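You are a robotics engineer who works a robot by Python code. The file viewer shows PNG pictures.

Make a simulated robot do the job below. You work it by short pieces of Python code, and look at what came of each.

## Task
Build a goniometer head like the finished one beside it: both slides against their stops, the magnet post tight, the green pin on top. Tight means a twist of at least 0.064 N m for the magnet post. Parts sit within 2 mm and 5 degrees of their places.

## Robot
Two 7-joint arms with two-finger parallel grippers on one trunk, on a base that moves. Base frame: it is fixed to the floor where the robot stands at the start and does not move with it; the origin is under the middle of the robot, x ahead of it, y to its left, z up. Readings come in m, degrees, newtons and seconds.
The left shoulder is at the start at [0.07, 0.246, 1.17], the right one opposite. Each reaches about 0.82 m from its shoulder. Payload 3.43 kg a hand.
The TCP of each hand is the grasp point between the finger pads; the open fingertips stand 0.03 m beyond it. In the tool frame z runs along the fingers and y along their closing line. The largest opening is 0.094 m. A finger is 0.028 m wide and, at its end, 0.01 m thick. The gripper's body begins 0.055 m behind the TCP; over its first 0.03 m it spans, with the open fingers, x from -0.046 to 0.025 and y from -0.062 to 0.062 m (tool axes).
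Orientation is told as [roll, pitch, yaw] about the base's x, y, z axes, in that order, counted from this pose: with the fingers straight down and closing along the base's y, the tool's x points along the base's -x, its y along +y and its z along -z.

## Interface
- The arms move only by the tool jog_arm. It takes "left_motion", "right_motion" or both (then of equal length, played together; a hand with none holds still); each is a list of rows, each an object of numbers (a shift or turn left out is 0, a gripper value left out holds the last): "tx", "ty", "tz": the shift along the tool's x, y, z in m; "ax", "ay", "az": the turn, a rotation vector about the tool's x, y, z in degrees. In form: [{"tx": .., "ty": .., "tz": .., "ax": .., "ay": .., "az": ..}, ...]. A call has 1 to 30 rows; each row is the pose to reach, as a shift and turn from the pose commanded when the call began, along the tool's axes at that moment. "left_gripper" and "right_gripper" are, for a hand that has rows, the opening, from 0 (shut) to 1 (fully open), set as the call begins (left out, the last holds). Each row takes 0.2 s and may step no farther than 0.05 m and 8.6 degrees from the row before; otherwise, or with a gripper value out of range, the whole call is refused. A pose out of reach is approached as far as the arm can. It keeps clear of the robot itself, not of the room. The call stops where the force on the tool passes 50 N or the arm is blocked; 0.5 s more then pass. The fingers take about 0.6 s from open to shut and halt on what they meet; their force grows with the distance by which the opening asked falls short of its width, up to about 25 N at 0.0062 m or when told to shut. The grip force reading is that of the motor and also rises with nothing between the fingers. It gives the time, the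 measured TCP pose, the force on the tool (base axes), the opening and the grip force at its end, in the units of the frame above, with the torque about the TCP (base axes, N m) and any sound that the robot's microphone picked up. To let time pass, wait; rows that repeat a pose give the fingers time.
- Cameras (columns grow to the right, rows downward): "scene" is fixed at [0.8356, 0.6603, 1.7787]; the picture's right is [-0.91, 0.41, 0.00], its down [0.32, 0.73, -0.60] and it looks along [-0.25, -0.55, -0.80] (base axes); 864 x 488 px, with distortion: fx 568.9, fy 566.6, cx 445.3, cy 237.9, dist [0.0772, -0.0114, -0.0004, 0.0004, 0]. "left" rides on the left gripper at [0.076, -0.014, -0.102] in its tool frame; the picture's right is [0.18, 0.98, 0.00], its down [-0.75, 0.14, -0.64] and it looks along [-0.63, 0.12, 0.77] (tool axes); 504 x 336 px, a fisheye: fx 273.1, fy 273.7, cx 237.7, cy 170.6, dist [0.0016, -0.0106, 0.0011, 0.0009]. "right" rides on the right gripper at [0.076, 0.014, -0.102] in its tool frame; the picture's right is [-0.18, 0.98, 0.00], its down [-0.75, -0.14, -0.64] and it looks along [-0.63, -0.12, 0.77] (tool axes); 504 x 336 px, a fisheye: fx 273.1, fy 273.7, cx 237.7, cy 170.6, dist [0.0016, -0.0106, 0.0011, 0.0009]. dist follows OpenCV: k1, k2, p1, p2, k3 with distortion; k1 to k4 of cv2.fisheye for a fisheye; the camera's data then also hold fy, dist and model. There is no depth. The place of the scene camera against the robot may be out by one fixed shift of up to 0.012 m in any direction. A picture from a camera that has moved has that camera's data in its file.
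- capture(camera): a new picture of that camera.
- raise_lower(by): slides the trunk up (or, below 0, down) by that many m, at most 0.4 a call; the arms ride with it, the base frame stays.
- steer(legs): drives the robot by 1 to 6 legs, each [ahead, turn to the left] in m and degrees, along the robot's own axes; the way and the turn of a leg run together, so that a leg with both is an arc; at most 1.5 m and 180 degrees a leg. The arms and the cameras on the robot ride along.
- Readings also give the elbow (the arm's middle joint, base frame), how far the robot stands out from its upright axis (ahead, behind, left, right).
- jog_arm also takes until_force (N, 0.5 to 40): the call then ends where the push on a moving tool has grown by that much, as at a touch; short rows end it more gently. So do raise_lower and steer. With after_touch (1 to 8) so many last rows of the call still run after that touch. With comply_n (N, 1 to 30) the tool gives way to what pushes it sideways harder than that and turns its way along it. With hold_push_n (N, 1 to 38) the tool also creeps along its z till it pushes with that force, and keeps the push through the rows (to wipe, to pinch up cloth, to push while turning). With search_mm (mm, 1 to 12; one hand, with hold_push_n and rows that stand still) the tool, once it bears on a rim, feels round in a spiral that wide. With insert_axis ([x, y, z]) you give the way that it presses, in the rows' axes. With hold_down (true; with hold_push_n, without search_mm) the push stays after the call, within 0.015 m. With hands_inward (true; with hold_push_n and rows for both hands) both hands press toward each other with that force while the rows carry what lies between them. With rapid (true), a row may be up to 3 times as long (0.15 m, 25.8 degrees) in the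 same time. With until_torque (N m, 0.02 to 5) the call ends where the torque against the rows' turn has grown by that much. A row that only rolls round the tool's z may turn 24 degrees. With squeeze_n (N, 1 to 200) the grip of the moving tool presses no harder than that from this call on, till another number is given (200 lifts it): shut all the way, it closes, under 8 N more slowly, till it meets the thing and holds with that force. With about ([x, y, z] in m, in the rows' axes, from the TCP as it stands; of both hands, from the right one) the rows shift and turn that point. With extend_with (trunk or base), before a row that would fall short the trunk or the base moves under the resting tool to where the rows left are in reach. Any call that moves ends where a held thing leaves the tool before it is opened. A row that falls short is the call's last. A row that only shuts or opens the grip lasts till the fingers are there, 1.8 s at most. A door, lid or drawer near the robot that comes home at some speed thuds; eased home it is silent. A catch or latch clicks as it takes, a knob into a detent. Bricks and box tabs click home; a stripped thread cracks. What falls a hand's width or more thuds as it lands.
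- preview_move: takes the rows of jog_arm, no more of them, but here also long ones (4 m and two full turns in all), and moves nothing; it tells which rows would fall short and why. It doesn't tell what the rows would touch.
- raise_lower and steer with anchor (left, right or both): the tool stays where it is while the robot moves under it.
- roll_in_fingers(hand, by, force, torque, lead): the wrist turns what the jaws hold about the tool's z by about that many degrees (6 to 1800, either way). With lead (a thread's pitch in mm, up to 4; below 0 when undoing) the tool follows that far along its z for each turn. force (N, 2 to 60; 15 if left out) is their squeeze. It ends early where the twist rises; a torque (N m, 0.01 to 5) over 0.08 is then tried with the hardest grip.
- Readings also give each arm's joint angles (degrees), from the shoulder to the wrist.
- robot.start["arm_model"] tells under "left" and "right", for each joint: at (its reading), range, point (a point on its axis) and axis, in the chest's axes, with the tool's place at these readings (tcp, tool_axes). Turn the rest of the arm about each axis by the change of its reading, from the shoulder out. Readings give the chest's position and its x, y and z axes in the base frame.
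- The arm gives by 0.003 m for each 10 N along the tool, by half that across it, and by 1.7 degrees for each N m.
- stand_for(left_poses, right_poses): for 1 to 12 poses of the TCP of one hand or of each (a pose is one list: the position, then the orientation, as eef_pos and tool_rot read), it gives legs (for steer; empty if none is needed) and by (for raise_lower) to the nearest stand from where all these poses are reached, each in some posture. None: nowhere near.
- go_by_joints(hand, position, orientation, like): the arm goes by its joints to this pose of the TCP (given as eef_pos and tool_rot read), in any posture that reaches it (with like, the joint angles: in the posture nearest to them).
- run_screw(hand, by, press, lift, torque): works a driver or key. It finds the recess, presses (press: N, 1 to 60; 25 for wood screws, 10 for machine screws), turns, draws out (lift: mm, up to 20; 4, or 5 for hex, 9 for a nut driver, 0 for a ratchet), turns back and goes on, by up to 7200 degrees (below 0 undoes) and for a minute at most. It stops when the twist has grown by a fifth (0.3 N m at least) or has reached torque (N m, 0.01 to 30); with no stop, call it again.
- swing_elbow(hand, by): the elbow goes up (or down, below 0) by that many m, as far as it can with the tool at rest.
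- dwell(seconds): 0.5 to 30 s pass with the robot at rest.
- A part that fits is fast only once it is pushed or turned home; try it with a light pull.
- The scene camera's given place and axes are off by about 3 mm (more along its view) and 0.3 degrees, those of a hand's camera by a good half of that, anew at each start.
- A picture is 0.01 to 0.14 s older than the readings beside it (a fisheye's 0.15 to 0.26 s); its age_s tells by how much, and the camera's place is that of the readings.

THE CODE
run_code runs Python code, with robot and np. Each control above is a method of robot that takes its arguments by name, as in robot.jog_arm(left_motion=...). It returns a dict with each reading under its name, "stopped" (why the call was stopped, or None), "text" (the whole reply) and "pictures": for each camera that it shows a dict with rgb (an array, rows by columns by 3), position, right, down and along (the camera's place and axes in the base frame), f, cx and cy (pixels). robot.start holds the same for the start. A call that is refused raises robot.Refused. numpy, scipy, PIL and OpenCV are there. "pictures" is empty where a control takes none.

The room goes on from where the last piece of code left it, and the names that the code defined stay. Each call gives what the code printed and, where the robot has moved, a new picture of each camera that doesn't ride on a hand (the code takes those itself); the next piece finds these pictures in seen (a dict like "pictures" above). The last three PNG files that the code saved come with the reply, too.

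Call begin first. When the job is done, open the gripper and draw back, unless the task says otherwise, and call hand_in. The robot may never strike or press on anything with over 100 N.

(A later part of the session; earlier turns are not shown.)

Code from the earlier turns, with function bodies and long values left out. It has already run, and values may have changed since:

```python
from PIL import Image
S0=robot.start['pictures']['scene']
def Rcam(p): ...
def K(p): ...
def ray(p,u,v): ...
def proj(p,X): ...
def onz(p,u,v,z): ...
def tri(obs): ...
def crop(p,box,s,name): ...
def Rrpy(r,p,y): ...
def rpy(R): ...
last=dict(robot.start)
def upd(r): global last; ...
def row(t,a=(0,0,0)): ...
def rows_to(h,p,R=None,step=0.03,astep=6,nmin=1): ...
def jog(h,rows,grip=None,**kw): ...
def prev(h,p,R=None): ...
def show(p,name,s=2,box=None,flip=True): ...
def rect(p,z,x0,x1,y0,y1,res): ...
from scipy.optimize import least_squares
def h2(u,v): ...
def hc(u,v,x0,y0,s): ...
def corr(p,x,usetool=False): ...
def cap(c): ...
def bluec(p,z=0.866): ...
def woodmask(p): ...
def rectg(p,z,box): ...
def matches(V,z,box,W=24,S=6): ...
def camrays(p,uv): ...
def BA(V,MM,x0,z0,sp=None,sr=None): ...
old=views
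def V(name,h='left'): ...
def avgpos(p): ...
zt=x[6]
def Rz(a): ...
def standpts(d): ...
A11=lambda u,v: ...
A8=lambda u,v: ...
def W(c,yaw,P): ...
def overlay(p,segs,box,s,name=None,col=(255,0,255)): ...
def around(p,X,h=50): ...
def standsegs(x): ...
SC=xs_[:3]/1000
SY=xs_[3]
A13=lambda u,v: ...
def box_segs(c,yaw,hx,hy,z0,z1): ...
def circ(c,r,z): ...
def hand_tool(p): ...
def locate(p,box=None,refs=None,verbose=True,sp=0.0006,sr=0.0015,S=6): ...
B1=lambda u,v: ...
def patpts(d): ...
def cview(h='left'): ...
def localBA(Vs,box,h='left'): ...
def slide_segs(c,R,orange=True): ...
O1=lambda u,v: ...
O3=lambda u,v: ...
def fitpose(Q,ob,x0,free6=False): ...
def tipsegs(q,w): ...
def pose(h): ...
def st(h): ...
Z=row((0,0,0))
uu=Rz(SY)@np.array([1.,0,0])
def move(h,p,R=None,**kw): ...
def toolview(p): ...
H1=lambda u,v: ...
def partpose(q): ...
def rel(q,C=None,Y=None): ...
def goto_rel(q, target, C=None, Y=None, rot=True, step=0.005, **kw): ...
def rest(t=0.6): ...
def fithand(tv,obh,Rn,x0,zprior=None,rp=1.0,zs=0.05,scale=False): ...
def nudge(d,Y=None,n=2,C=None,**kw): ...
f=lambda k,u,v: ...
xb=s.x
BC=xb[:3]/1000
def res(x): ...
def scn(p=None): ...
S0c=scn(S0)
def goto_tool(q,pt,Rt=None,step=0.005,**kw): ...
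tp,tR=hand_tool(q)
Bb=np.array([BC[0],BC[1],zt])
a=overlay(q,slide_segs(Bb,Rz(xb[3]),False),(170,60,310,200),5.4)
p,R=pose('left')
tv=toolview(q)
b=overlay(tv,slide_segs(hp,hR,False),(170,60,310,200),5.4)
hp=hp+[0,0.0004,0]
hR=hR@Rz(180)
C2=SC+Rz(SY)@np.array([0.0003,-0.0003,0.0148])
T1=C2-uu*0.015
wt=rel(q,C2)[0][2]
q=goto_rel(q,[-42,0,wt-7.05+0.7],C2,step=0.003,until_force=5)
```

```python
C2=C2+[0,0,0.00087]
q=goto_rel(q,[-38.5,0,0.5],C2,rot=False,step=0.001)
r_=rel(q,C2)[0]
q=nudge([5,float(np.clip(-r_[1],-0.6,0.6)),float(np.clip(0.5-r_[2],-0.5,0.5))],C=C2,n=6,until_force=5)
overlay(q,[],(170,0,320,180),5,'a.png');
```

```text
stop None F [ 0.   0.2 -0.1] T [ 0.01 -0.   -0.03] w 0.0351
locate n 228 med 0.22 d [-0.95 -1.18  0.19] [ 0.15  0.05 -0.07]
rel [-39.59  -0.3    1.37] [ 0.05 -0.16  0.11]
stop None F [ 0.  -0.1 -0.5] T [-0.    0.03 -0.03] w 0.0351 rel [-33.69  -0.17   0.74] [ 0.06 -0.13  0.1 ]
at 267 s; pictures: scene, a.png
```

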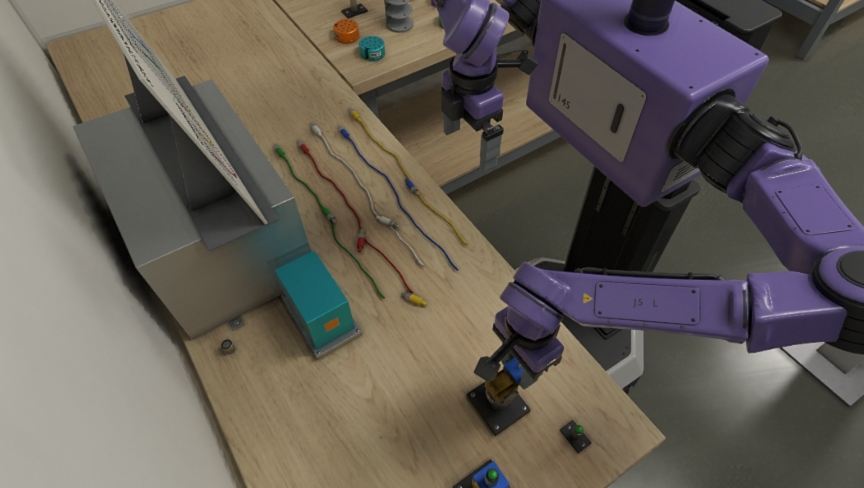

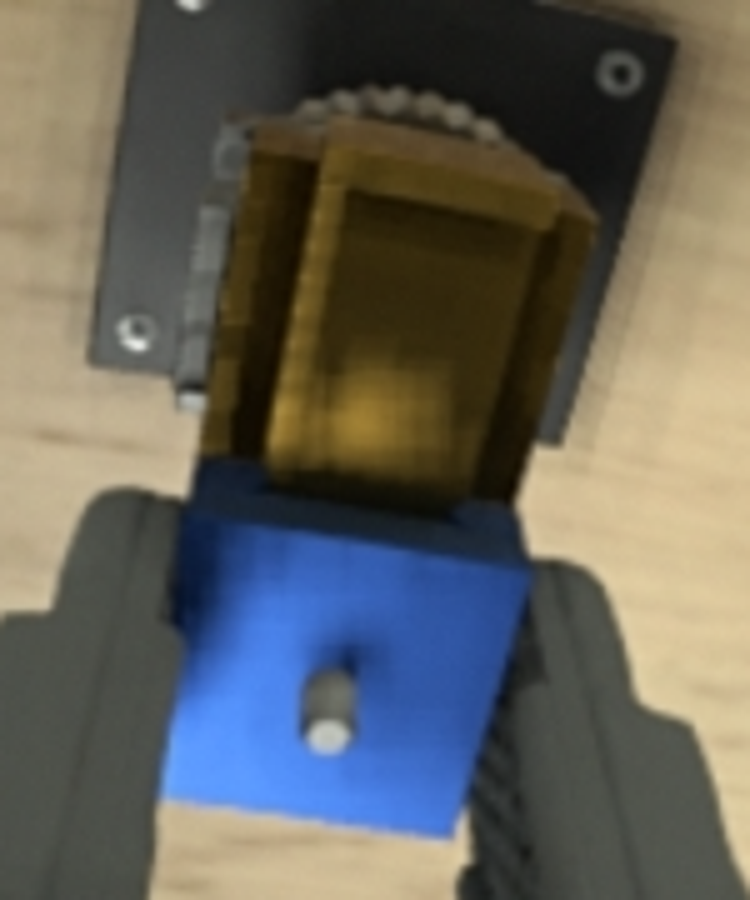

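```python
q=nudge([6,0.1,-0.4],C=C2,n=6,until_force=6)
if rel(q,C2)[0][0]>-30: q=nudge([10,0,0],C=C2,n=8,until_force=6)
if rel(q,C2)[0][0]>-20: q=nudge([12,0,0],C=C2,n=9,until_force=6)
overlay(q,[],(170,20,320,200),5,'a.png');
```

```text
stop None F [ 0.3 -0.1 -0.5] T [ 0.01  0.03 -0.01] w 0.0351 rel [-28.34  -0.43   0.08] [ 0.07 -0.13  0.09]
stop None F [-0.1 -0.8 -1.3] T [-0.05  0.02 -0.02] w 0.0351 rel [-18.04  -0.08   0.48] [ 0.04 -0.1   0.05]
stop None F [ 0.1 -0.3  0.5] T [ 0.02 -0.    0.02] w 0.0351 rel [-6.07 -0.02  0.12] [ 0.14 -0.16  0.04]
at 275 s; pictures: scene, a.png
```

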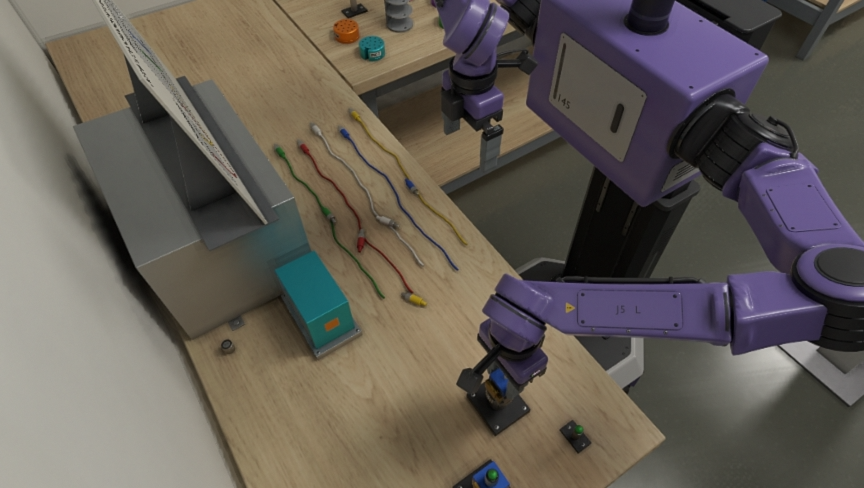

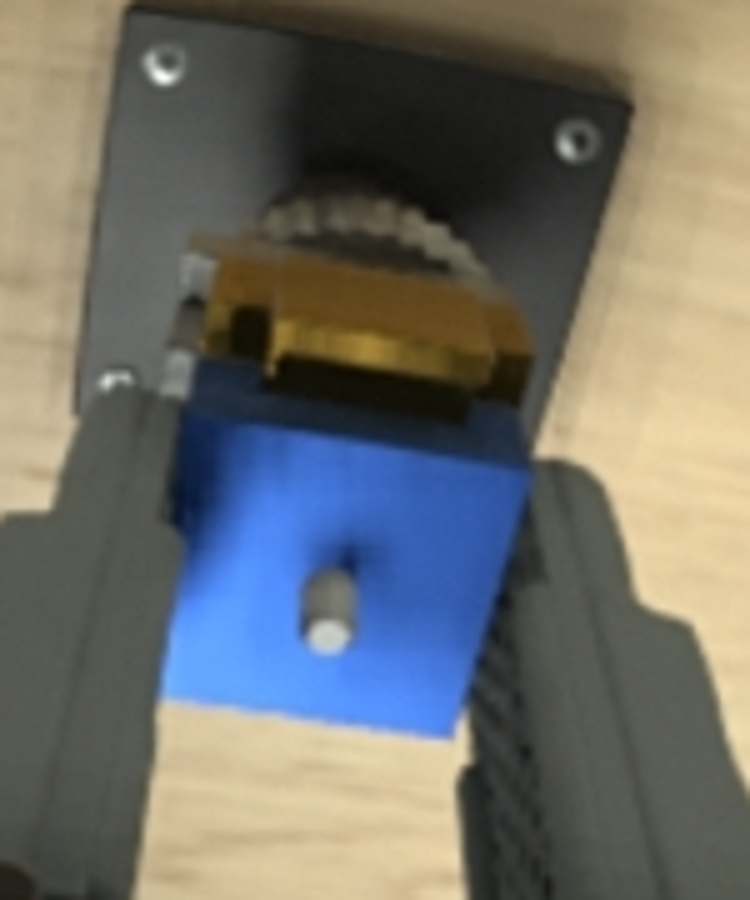

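```python
q=nudge([7.5,0,0],C=C2,n=10,until_force=7)
q=nudge([1,1.2,0],C=C2)
overlay(q,[],(170,20,320,200),5,'a.png');
```

```text
stop None F [-1.3 -0.3 -0.3] T [-0.    0.09 -0.05] w 0.0351 rel [ 0.59 -0.15  0.29] [ 0.09 -0.06  0.05]
stop None F [-5.2 -1.8 -2.1] T [-0.08  0.14 -0.01] w 0.0351 rel [ 0.6  -0.15  0.41] [-0.01  0.17 -0.03]
at 280 s; pictures: scene, a.png
```

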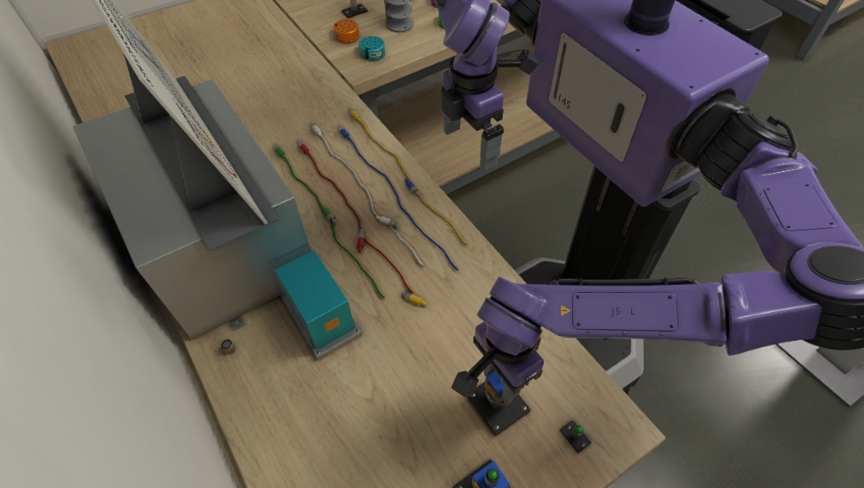

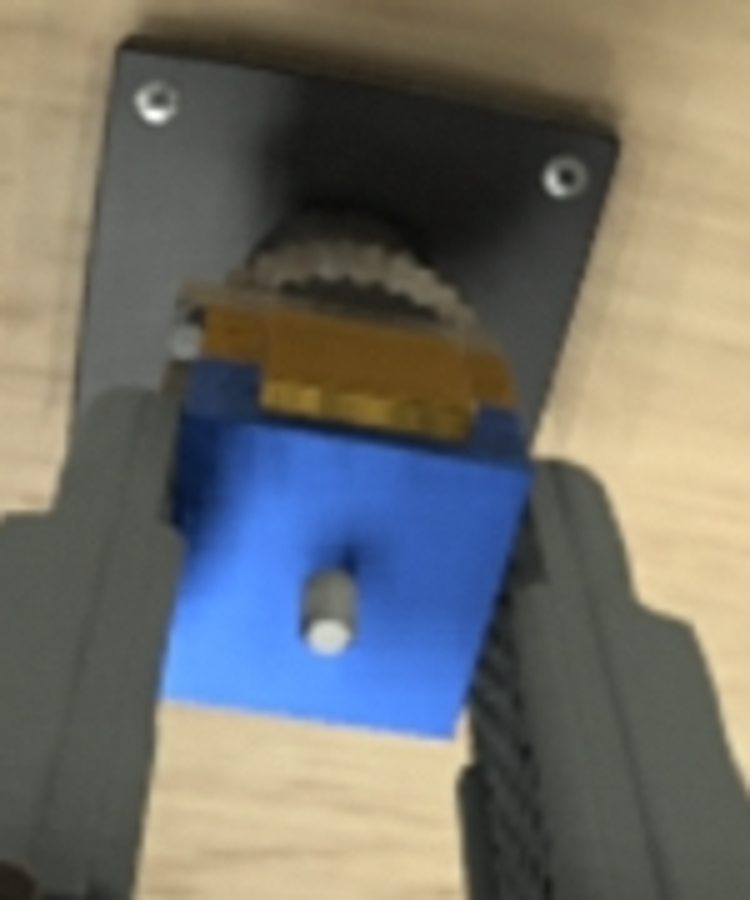

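```python
q=nudge([0,1.0,-0.4],C=C2)
q=nudge([-1.2,-1.3,0],C=C2)
BLUE_HOME=partpose(q)[0]
jog('left',[Z]*5,grip=0.56);rest();st('left')
p,R=pose('left');move('left',p+[0,0,0.035],R,step=0.006)
q=locate(cap('left'));qblue=q
overlay(q,slide_segs(BLUE_HOME,Rz(SY),False),around(q,C2+[0,0,.01],55),7,'a.png');print(BLUE_HOME)
```

```text
stop None F [-4.  -4.4 -0.6] T [-0.13  0.12 -0.06] w 0.0351 rel [0.64 0.01 0.36] [-0.18  0.07 -0.1 ]
stop None F [-1.8 -2.3 -0.7] T [-0.04  0.06 -0.05] w 0.0351 rel [0.66 0.01 0.11] [-0.02 -0.02 -0.05]
left t 285.3 pos [0.6219 0.3799 0.9684] rot [0.21, 0.12, -169.68] F [0.07, 0.22, 0.0] T [-0.03, -0.04, 0.02] w 0.0523 g 0.1 elb [0.34 0.53 1.24] stop None
left t 287.7 pos [0.6219 0.3799 1.0026] rot [0.16, 0.11, -169.64] F [-0.2, 0.0, -0.14] T [-0.01, -0.02, 0.0] w 0.0523 g 0.0 elb [0.33 0.53 1.25] stop None
locate n 308 med 0.27 d [-0.56 -1.77  0.19] [ 0.18 -0.   -0.15]
[0.62009898 0.37790145 0.93474591]
at 288 s; pictures: scene, a.png
```

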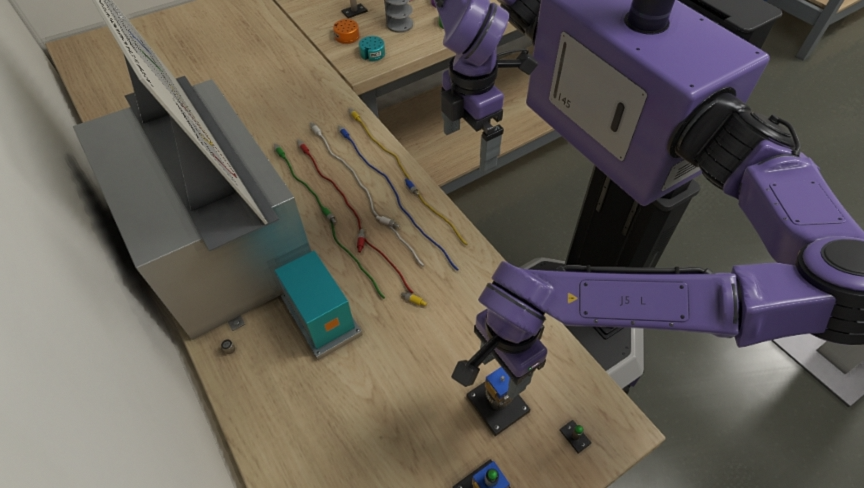

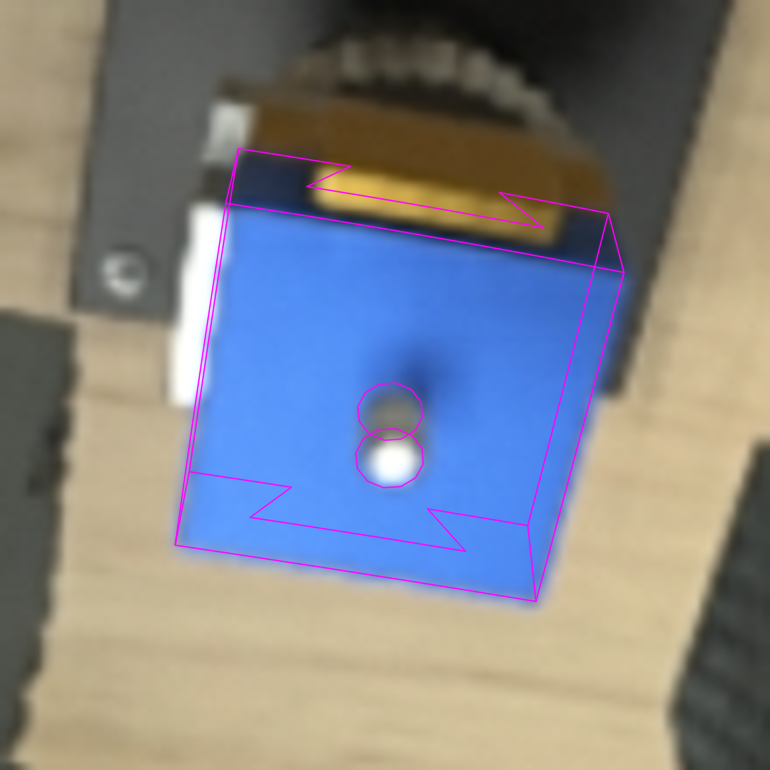

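```python
move('left',[0.60,0.36,1.07],Rrpy(0,0,-120))
move('left',[0.56,0.36,1.10],Rrpy(0,0,-10))
print('post',onz(S0c,227.5,347.5,zt+0.008).round(4),onz(S0c,226.5,344,zt+0.022).round(4))
c1=onz(S0c,190,339,zt);c2=onz(S0c,281,297,zt);print(c1.round(3),c2.round(3))
for z in (1.05,1.08,1.1,1.12,1.15): print(z,onz(S0c,138,268,z).round(3),onz(S0c,295,200,z).round(3))
print('foot',onz(S0c,236,322,zt+.003).round(3),'tab back',onz(S0c,181,335,zt).round(3),onz(S0c,240,488,zt).round(3))
crop(S0,(60,0,360,360),3.3,'a.png')
```

```text
left t 290.6 pos [0.599  0.3604 1.0696] rot [-0.03, 0.12, -119.64] F [-0.19, -0.11, -0.51] T [0.0, 0.0, 0.01] w 0.0523 g 0.1 elb [0.31 0.52 1.3 ] stop None
left t 295.3 pos [0.5593 0.3577 1.1006] rot [0.2, -0.07, -10.25] F [-0.31, 0.1, 0.06] T [-0.02, 0.01, -0.02] w 0.0523 g 0.0 elb [0.26 0.48 1.38] stop None
post [1.0029 0.0965 0.8575] [1.0007 0.0979 0.8715]
[1.06  0.048 0.849] [0.895 0.028 0.849]
1.05 [1.063 0.029 1.05 ] [ 0.815 -0.01   1.05 ]
1.08 [1.054 0.056 1.08 ] [0.816 0.018 1.08 ]
1.1 [1.048 0.073 1.1  ] [0.817 0.037 1.1  ]
1.12 [1.041 0.091 1.12 ] [0.818 0.056 1.12 ]
1.15 [1.032 0.117 1.15 ] [0.819 0.084 1.15 ]
foot [0.981 0.049 0.852] tab back [1.073 0.033 0.849] [1.03  0.332 0.849]
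at 295 s; pictures: scene, a.png
```

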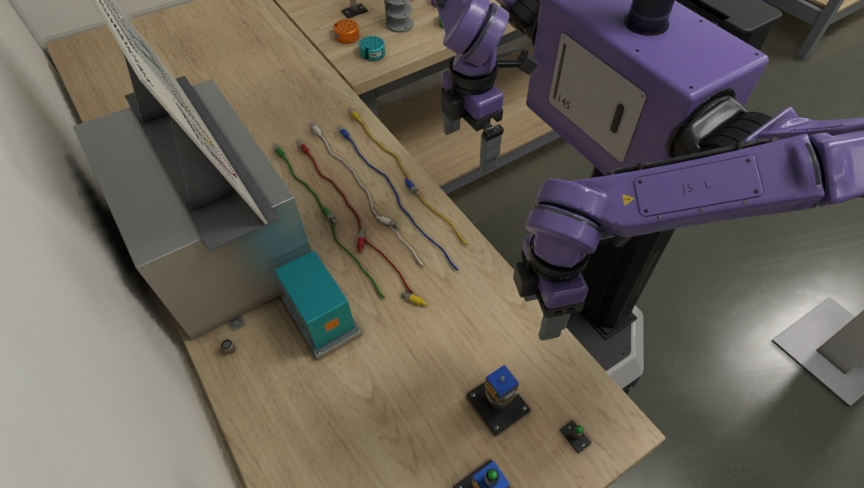

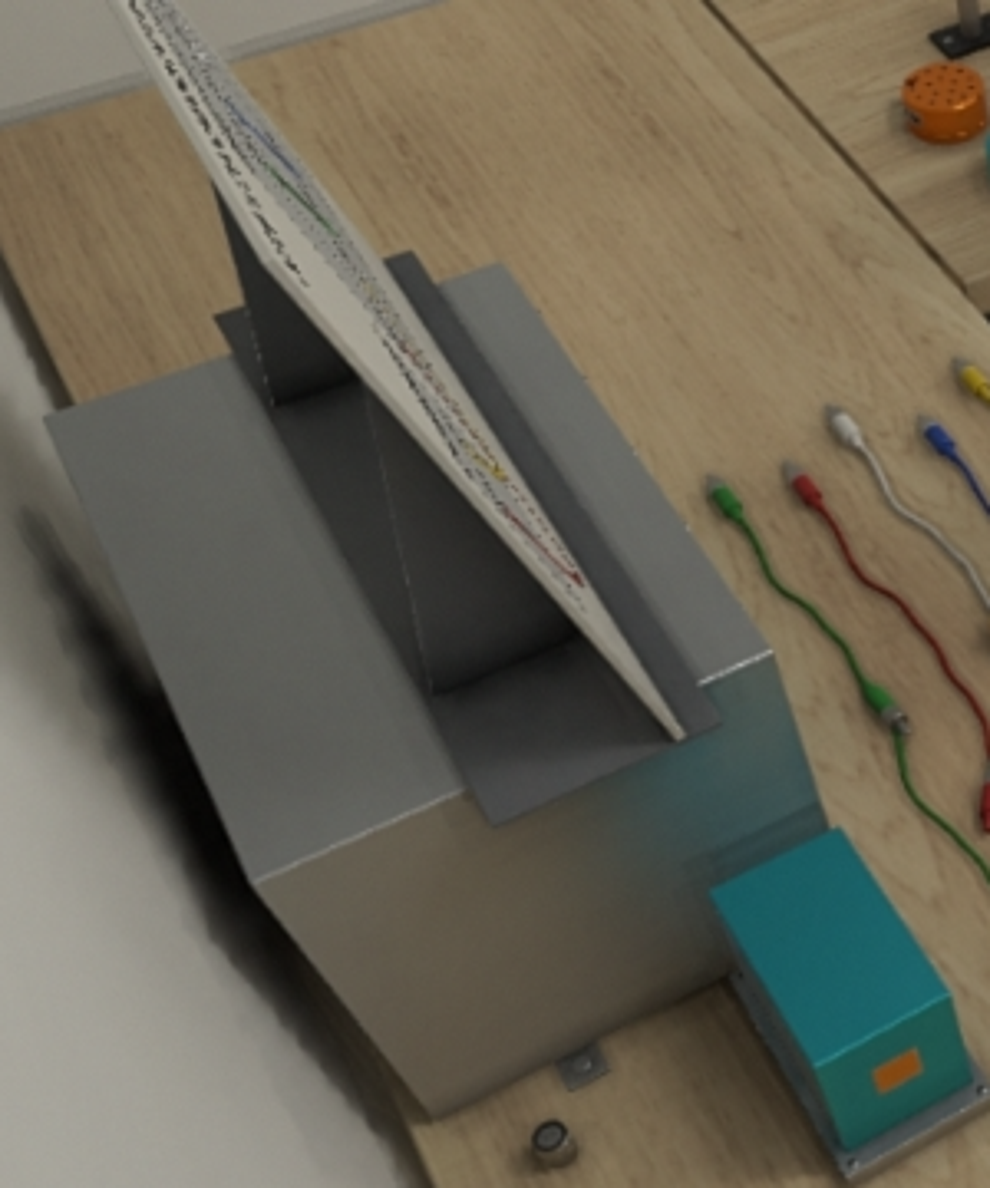

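```python
nU=Rz(10)@np.array([1.,0,0]);nV=Rz(10)@np.array([0,1.,0])
for k,uv in [('L0',(725,226)),('L0',(1000,260)),('L1',(730,226)),('L1',(1000,322))]:
    X=onz(old[k],*h2(*uv),0);print(X.round(3),(X@nU).round(3))
for n,X in dict(post=[1.002,0.097,0],back=[1.03,0.332,0],teal=[0.863,0.169,0],tealplate=[0.8846,0.179,0],box=[1.06,0.048,0],box2=[0.817,0.01,0]).items(): print(n,(np.array(X)@nU).round(3),(np.array(X)@nV).round(3))
r=upd(robot.steer(legs=[[0,-62]])); print(r['stopped'],r['robot x, y, heading']); rest(); st('left');print(last['left_joint angles'])
```

```text
[0.875 1.182 0.   ] 1.067
[0.632 2.521 0.   ] 1.06
[0.865 1.266 0.   ] 1.072
[0.635 2.748 0.   ] 1.103
post 1.004 -0.078
back 1.072 0.148
teal 0.879 0.017
tealplate 0.902 0.023
box 1.052 -0.137
box2 0.806 -0.132
None [0.1686, 0.0251, -51.8]
left t 299.2 pos [ 0.6446 -0.1546  1.1007] rot [0.16, -0.06, -71.52] F [0.07, -0.13, 0.08] T [-0.02, 0.01, 0.03] w 0.0523 g 0.1 elb [0.61 0.17 1.38] stop None
[163.1, 40.6, 22.9, 114.5, -22.3, -84.3, 39.4]
at 299 s; pictures: scene
```

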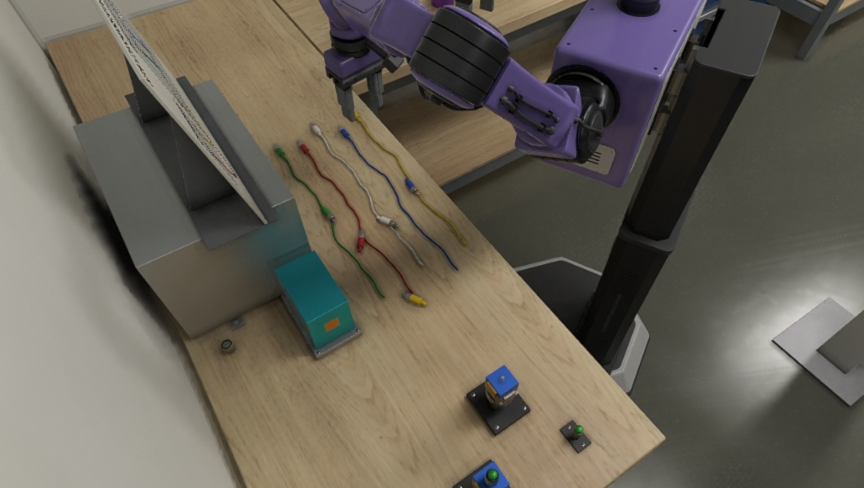

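```python
move('left',[0.72,-0.03,1.12],Rrpy(0,0,-60))
move('left',[0.78,0.15,1.10],Rrpy(0,-10,-55));print(last['left_joint angles'])
move('left',[0.87,0.22,1.04],Rrpy(0,-20,-50));print(last['left_joint angles'])
PV0=cap('left');show(PV0,'a.png')
```

```text
left t 301.3 pos [ 0.7196 -0.0301  1.1199] rot [-0.09, -0.09, -60.24] F [-0.32, -0.31, -0.03] T [-0.02, -0.02, 0.01] w 0.0523 g 0.0 elb [0.65 0.28 1.2 ] stop None
left t 303.9 pos [0.7802 0.1484 1.0981] rot [0.01, -9.74, -54.69] F [-0.02, 0.11, -0.04] T [-0.01, -0.02, 0.03] w 0.0523 g 0.1 elb [0.56 0.36 1.09] stop None
[130.6, 119.4, 85.0, 116.9, -24.4, -158.0, 63.5]
left t 306.2 pos [0.8683 0.2199 1.0406] rot [0.13, -20.29, -50.18] F [-0.01, -0.01, -0.06] T [0.01, 0.02, 0.01] w 0.0523 g 0.0 elb [0.55 0.34 1.04] stop None
[146.3, 127.1, 74.8, 100.1, -58.0, -136.6, 25.9]
at 306 s; pictures: scene, a.png
```

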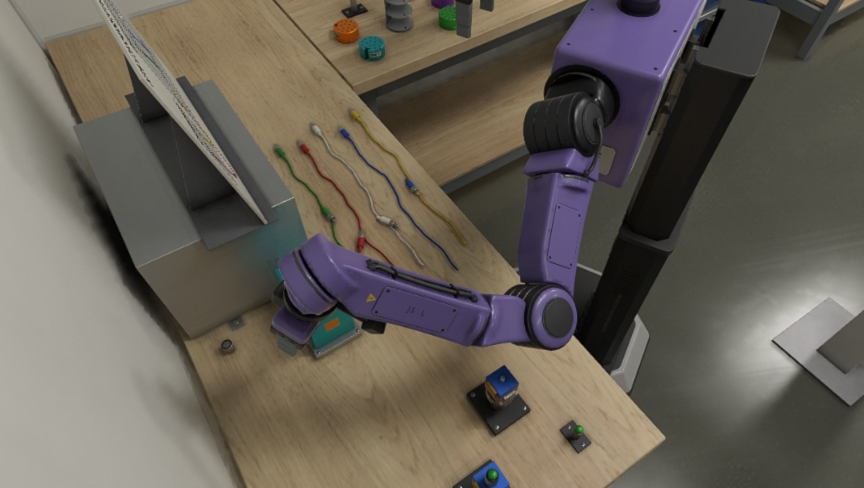

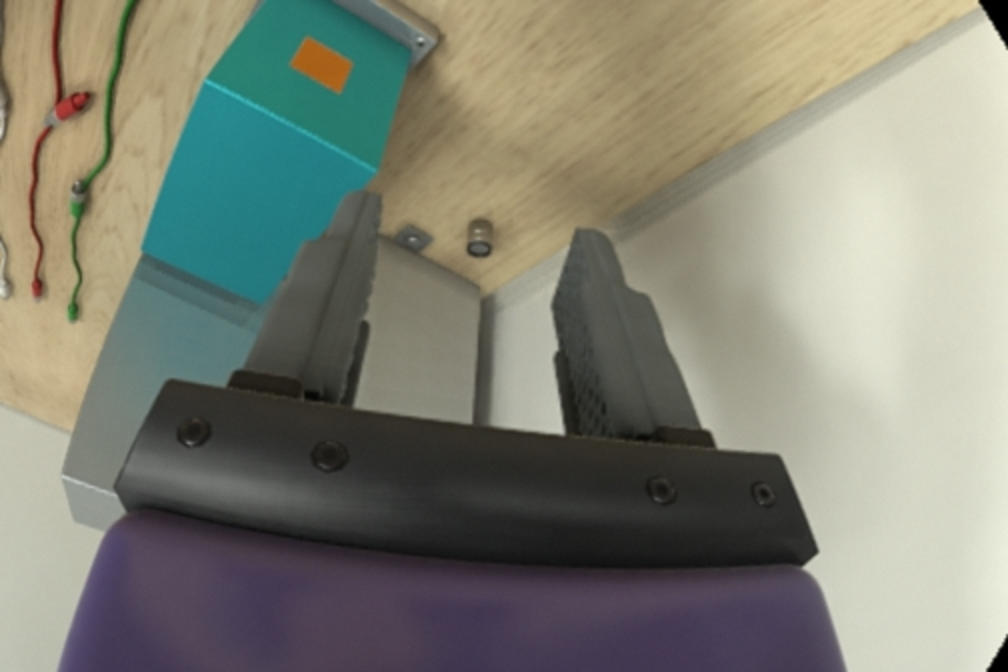

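```python
r=upd(robot.swing_elbow(hand='left',by=0.3));print(r['stopped']);rest();st('left');print(last['left_joint angles'],last['chest position'])
```

```text
None
left t 309.7 pos [0.8679 0.2199 1.0406] rot [0.13, -20.28, -50.18] F [0.03, -0.14, 0.05] T [0.04, 0.0, -0.05] w 0.0523 g 0.0 elb [0.52 0.34 1.34] stop None
[34.2, 136.2, 114.4, 100.1, -24.4, -59.2, -24.6] [0.1693, 0.03, 1.1696]
at 310 s; pictures: scene
```

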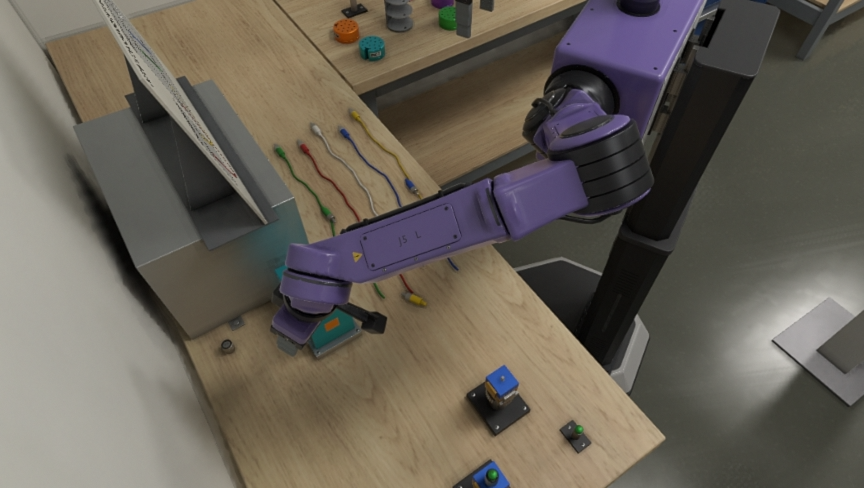

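```python
PVs={'p0':cap('left')}
Rp=Rrpy(0,-35,-55)
move('left',[0.92,0.21,1.01],Rrpy(0,-28,-60),step=0.015)
PVs['p1']=cap('left')
if last['left_elbow'][2]>1.15:
    move('left',[0.955,0.165,0.96],Rp,step=0.01)
    PVs['p2']=cap('left');show(PVs['p2'],'a.png')
print(last['left_joint angles'])
PQ=localBA(PVs,(0.85,1.1,0.03,0.4))
Pp=np.array([1.002,0.097,zt])
ims=[overlay(F,[circ(Pp,9,0),circ(Pp,9,22)],around(F,Pp+[0,0,.01],25),10) for F in PQ.values()];print([around(F,Pp+[0,0,.01],25) for F in PQ.values()])
Image.fromarray(np.hstack(ims)).save('b.png')
```

```text
left t 311.8 pos [0.9213 0.2108 1.0101] rot [-0.23, -27.95, -59.71] F [-0.08, -0.24, -0.23] T [-0.01, -0.04, -0.01] w 0.0523 g 0.0 elb [0.56 0.35 1.27] stop None
left t 314.5 pos [0.955  0.1659 0.9606] rot [0.24, -34.68, -55.14] F [-0.09, 0.15, -0.22] T [-0.04, -0.02, 0.0] w 0.0523 g 0.0 elb [0.59 0.34 1.24] stop None
[42.5, 112.7, 108.5, 83.3, -27.3, -47.2, -39.7]
n 38 med 0.13 [[0.4, 0.1, 0.1], [-0.0, 0.1, -0.5], [-0.3, -0.4, 0.3]]
[(212, 93, 262, 143), (213, 67, 263, 117), (207, 55, 257, 105)]
at 315 s; pictures: scene, a.png, b.png
```

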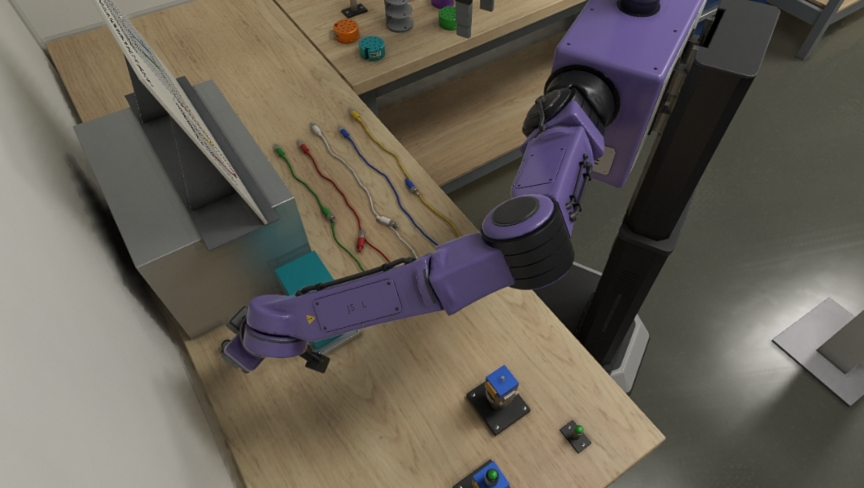

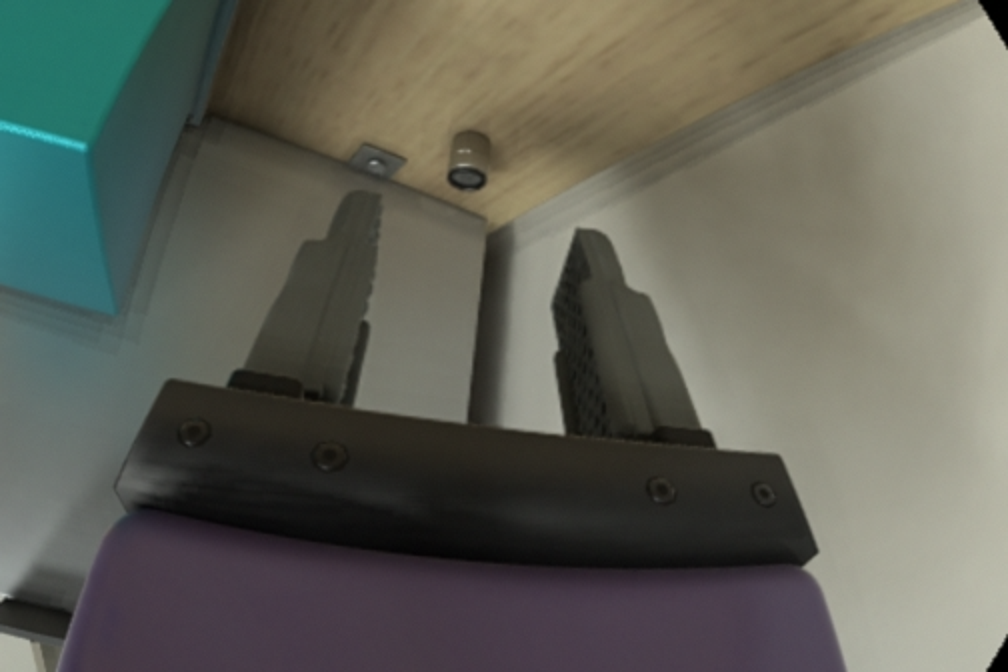

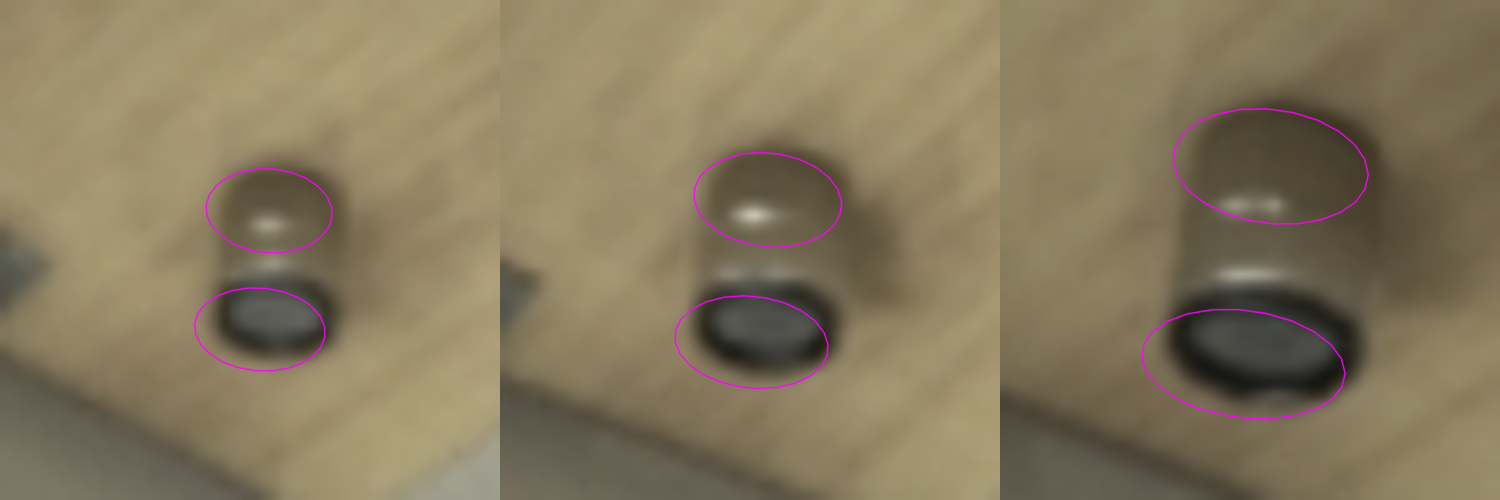

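```python
org=dict(p0=(212,93,0),p1=(213,67,500),p2=(207,55,1000))
pk=dict(p0=[(283,205),(277,316)],p1=[(780,195),(768,326)],p2=[(1287,160),(1265,343)])
def res(x): return np.concatenate([proj(PQ[k],[x[0]/1000,x[1]/1000,zt+i*x[2]/1000])[0]-hc(uv[0]-org[k][2],uv[1],org[k][0],org[k][1],10) for k in pk for i,uv in enumerate(pk[k])])
s=least_squares(res,[1002,97,22.]);print(s.x.round(2),s.fun.round(1));Pp=np.r_[s.x[:2]/1000,zt];PH=s.x[2]
for uv in [(487,219),(207,115),(505,228),(700,122),(950,5)]:
    X=onz(PQ['p2'],*h2(*uv),zt);print(uv,X.round(3),(X@nU).round(3),(X@nV).round(3))
print('post uv',Pp@nU,Pp@nV)
zt_=Rp[:,2];fw=np.array([zt_[0],zt_[1],0]);fw/=np.linalg.norm(fw)
tip=Pp+fw*0.006+[0,0,0.014*np.sin(np.radians(35))+0.003]
GP=tip-0.03*zt_;print('GP',GP)
for P in [(-0.046,0.062,-0.055),(-0.046,-0.062,-0.055),(0.025,0.062,-0.055),(0.025,-0.062,-0.085),(0.076,-0.014,-0.102),(0,0,-0.19),(-0.046,0.062,-0.085)]:
    X=GP+Rp@np.array(P);print(P,(X@nU).round(3),(X@nV).round(3),X[2].round(3))
prev('left',GP,Rp);
```

```text
[1002.35   99.24   20.39] [-0.1  0.1 -0.3 -0.   0.1 -0.2 -0.1 -0.1  0.2  0.  -0.   0. ]
(487, 219) [1.059 0.052 0.849] 1.052 -0.132
(207, 115) [0.898 0.024 0.849] 0.889 -0.133
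(505, 228) [1.073 0.053 0.849] 1.066 -0.134
(700, 122) [1.047 0.191 0.849] 1.064 0.006
(950, 5) [1.025 0.307 0.849] 1.063 0.124
post uv 1.0043536753351916 -0.07632752501474736
GP [0.99592118 0.10841672 0.88508324]
(-0.046, 0.062, -0.055) 1.058 -0.046 0.957
(-0.046, -0.062, -0.055) 0.946 -0.098 0.957
(0.025, 0.062, -0.055) 1.034 0.007 0.916
(0.025, -0.062, -0.085) 0.914 -0.03 0.94
(0.076, -0.014, -0.102) 0.936 0.037 0.925
(0, 0, -0.19) 0.954 0.033 1.041
(-0.046, 0.062, -0.085) 1.051 -0.03 0.981
every row is in reach
at 315 s; pictures: scene
```

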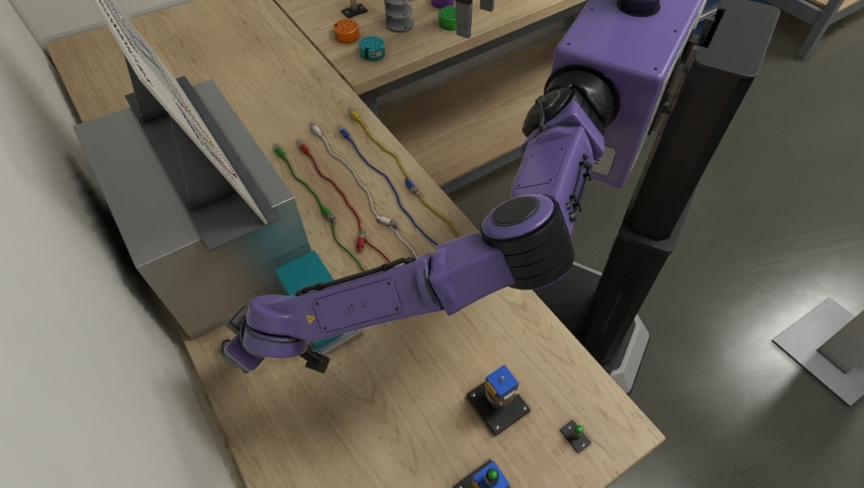

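```python
move('left',GP-0.035*zt_,Rp,step=0.008,until_force=5,grip=0.45)
q=cview();a=overlay(q,[circ(Pp,9,0),circ(Pp,9,PH)],(170,60,310,200),5.4)
Image.fromarray(a).save('a.png');print(last['left_joint angles'])
```

```text
left t 318.3 pos [0.9848 0.1241 0.9146] rot [-0.11, -35.4, -55.02] F [-0.19, 0.11, 0.03] T [-0.04, 0.02, -0.01] w 0.0423 g 0.2 elb [0.63 0.31 1.2 ] stop None
[41.3, 100.7, 110.9, 74.5, -33.4, -45.1, -37.6]
at 318 s; pictures: scene, a.png
```

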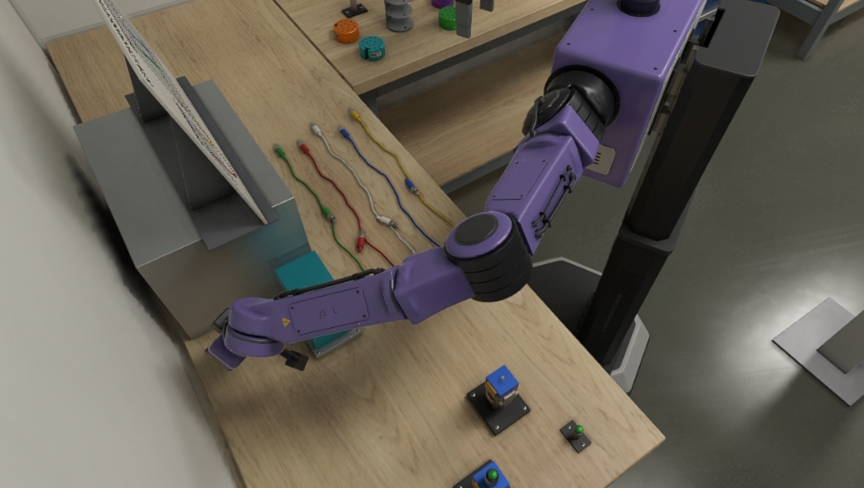

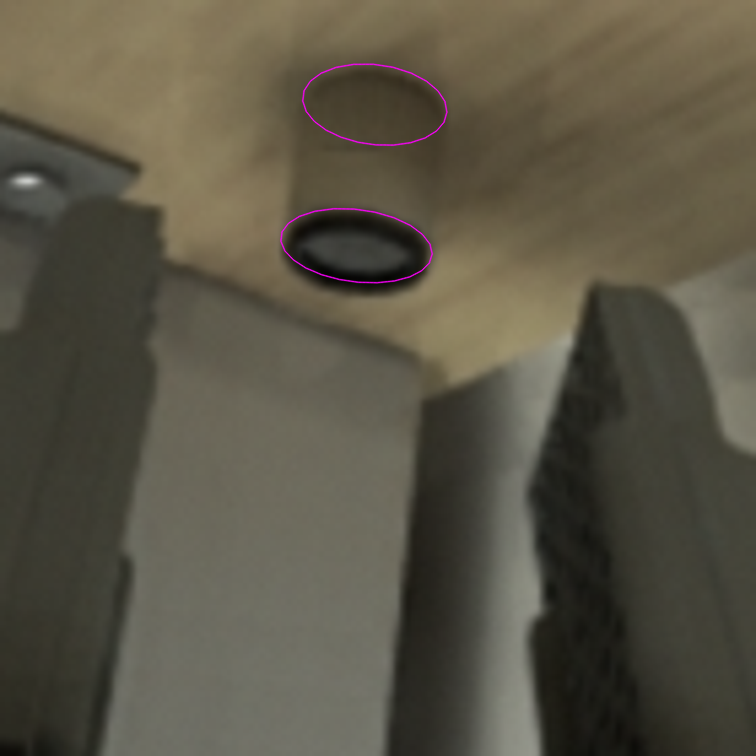

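```python
move('left',GP+[0,0,0.0005],Rp,step=0.005,until_force=4)
q=cview();a=overlay(q,[circ(Pp,9,0),circ(Pp,9,PH)],(170,60,310,200),5.4)
if not last['stopped']:
    jog('left',[Z]*7,grip=0.0,squeeze_n=6);rest();st('left')
    jog('left',[Z]*3,grip=0.0,squeeze_n=18);rest();st('left')
q=cview();b=overlay(q,[circ(Pp,9,0),circ(Pp,9,PH)],(170,60,310,200),5.4)
Image.fromarray(np.hstack([a,b])).save('a.png')
tp,tR=hand_tool(q);pp=tR.T@(Pp-tp);pR=tR.T;print(pp*1000)
```

```text
left t 320.8 pos [0.9964 0.1089 0.8848] rot [0.1, -34.65, -55.12] F [0.25, -0.16, 0.02] T [-0.01, -0.01, -0.04] w 0.0423 g 0.1 elb [0.64 0.3  1.17] stop None
left t 324.5 pos [0.9963 0.1087 0.8843] rot [0.01, -34.64, -55.05] F [-0.41, 0.09, 0.79] T [-0.02, 0.02, 0.0] w 0.0175 g 6.7 elb [0.64 0.3  1.17] stop None
left t 325.8 pos [0.9963 0.1088 0.8843] rot [-0.06, -34.65, -55.02] F [-0.48, -0.21, 0.75] T [-0.02, 0.02, -0.03] w 0.0174 g 15.4 elb [0.64 0.3  1.17] stop None
[10.56578943 -0.50036082 35.0564675 ]
at 326 s; pictures: scene, a.png
```

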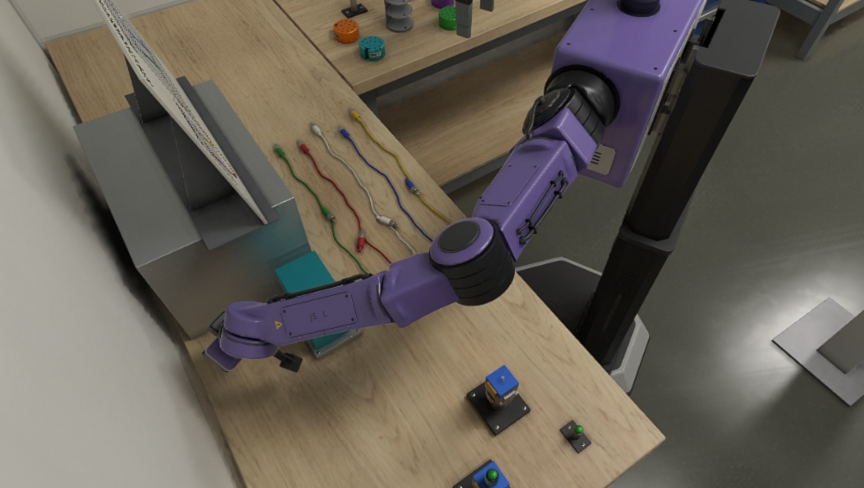

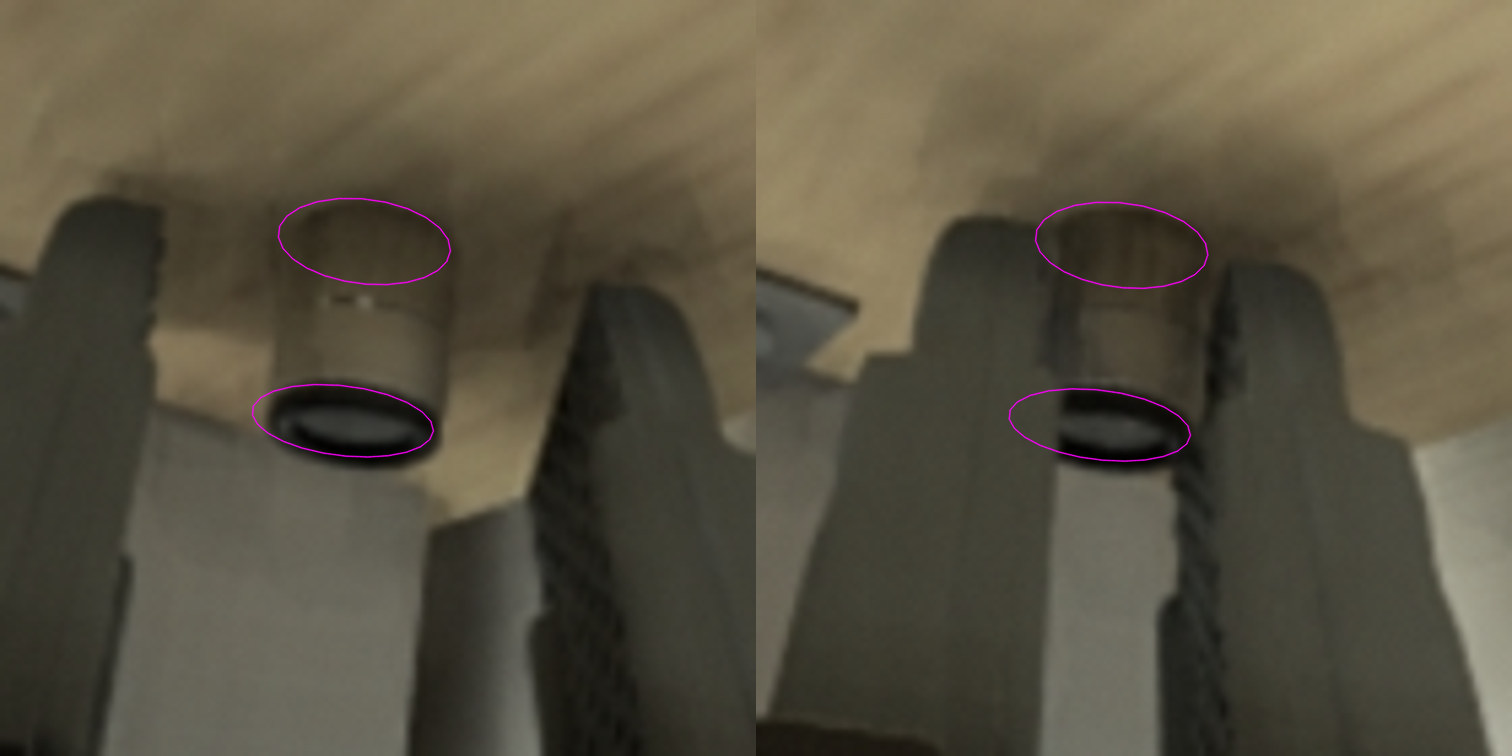

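```python
p,R=pose('left')
move('left',p+[-0.003,0.005,0.015],R,step=0.004)
move('left',[0.955,0.175,0.96],R,step=0.012)
move('left',[0.90,0.23,1.03],R,step=0.015)
r=upd(robot.swing_elbow(hand='left',by=0.1));rest();st('left');print(last['left_joint angles'])
q=cview();tv=toolview(q)
def postsegs(pp,pR,r=8.8,hh=21): return [pp+circ([0,0,0],r,z)@pR.T for z in (0,hh)]
overlay(tv,postsegs(pp,pR),(170,60,310,200),5.4,'a.png');
```

```text
left t 327.9 pos [0.9931 0.1116 0.8997] rot [0.01, -34.62, -55.06] F [-0.3, 0.19, -0.5] T [0.01, -0.01, -0.02] w 0.0174 g 14.9 elb [0.64 0.3  1.18] stop None
left t 330.6 pos [0.9542 0.176  0.9597] rot [-0.16, -34.73, -54.94] F [-0.18, -0.07, -0.2] T [0.0, -0.05, -0.01] w 0.0174 g 14.9 elb [0.59 0.34 1.24] stop None
left t 333.1 pos [0.8997 0.2308 1.0314] rot [-0.04, -34.5, -55.06] F [0.33, -0.16, -0.54] T [-0.02, 0.02, 0.0] w 0.0174 g 15.0 elb [0.52 0.37 1.28] stop None
left t 335.2 pos [0.9001 0.2304 1.0311] rot [-0.06, -34.49, -55.06] F [0.05, -0.28, -0.65] T [0.0, 0.0, 0.0] w 0.0174 g 15.1 elb [0.57 0.27 1.37] stop None
[4.8, 139.8, 108.8, 92.8, 38.8, -53.2, -82.1]
at 335 s; pictures: scene, a.png
```

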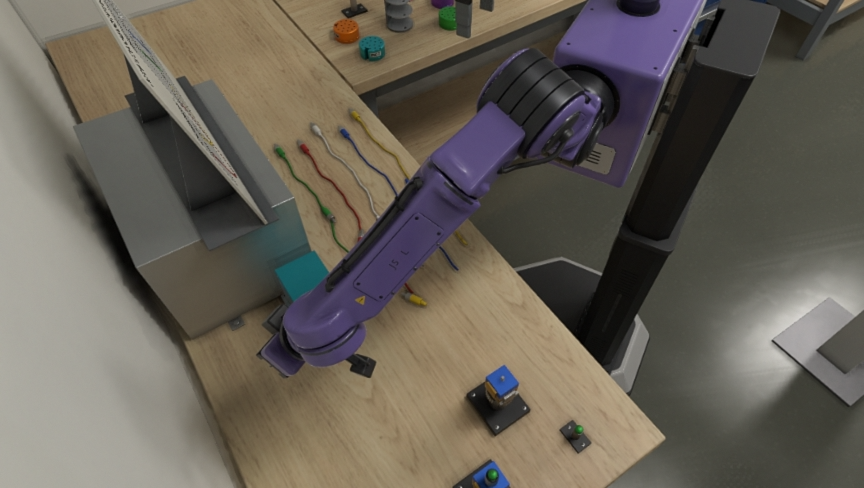

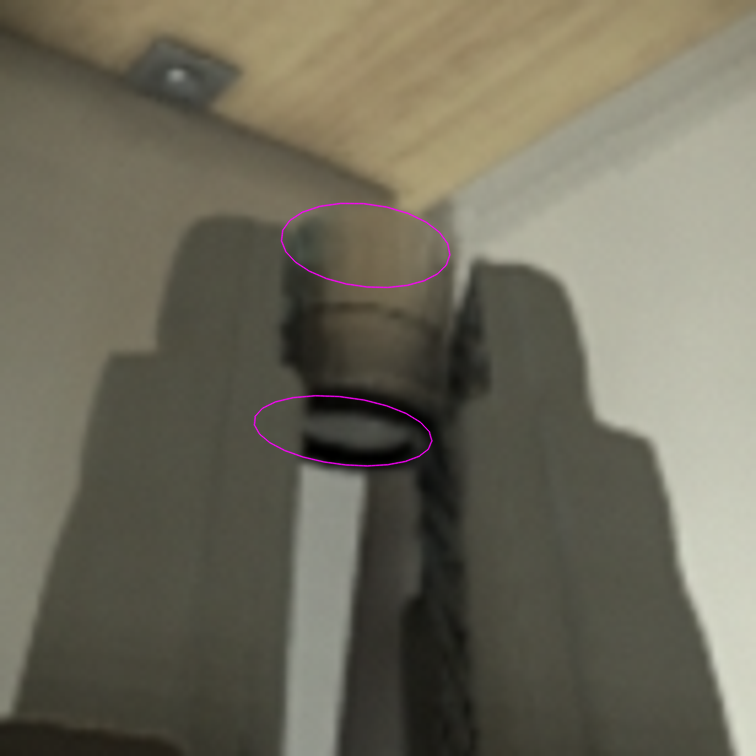

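```python
r=upd(robot.raise_lower(by=0.07));print(r['stopped']);rest();st('left')
move('left',[0.82,0.23,1.11],step=0.02)
for d in (20,20,21):
    r=upd(robot.steer(legs=[[0,d]],anchor='left'));print(r['stopped'],r['robot x, y, heading'],r['left_joint angles']);rest();st('left')
    if r['stopped'] or last['left_elbow'][2]<1.13:break
```

```text
None
left t 337.3 pos [0.8999 0.2311 1.0998] rot [0.02, -34.56, -55.06] F [-0.28, 0.21, -0.32] T [0.02, 0.0, -0.01] w 0.0174 g 14.9 elb [0.57 0.26 1.44] stop None
left t 340.2 pos [0.8195 0.2303 1.1111] rot [-0.06, -34.59, -55.0] F [0.29, 0.33, -0.5] T [-0.01, 0.0, 0.0] w 0.0174 g 14.7 elb [0.45 0.36 1.4 ] stop None
None [0.1696, 0.0243, -31.7] [19.0, 125.4, 139.5, 107.7, -21.6, -44.3, -36.6]
left t 344.7 pos [0.8197 0.2325 1.1103] rot [0.09, -34.97, -55.08] F [0.21, 0.02, -0.17] T [-0.02, -0.01, -0.03] w 0.0174 g 14.9 elb [0.46 0.43 1.39] stop None
None [0.1691, 0.0313, -29.5] [13.8, 123.2, 146.2, 106.5, -23.6, -44.7, -33.9]
left t 347.1 pos [0.82   0.2322 1.1102] rot [-0.03, -34.9, -54.87] F [0.15, -0.08, -0.64] T [0.03, -0.02, 0.01] w 0.0174 g 15.0 elb [0.47 0.43 1.39] stop None
None [0.1728, 0.0308, -8.2] [57.9, 54.7, 138.6, 89.0, -68.6, -93.2, 5.6]
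left t 351.8 pos [0.8191 0.2332 1.1107] rot [0.24, -34.73, -54.82] F [-0.2, -0.08, -0.54] T [0.01, 0.0, -0.01] w 0.0174 g 14.3 elb [0.47 0.46 1.16] stop None
at 352 s; pictures: scene
```

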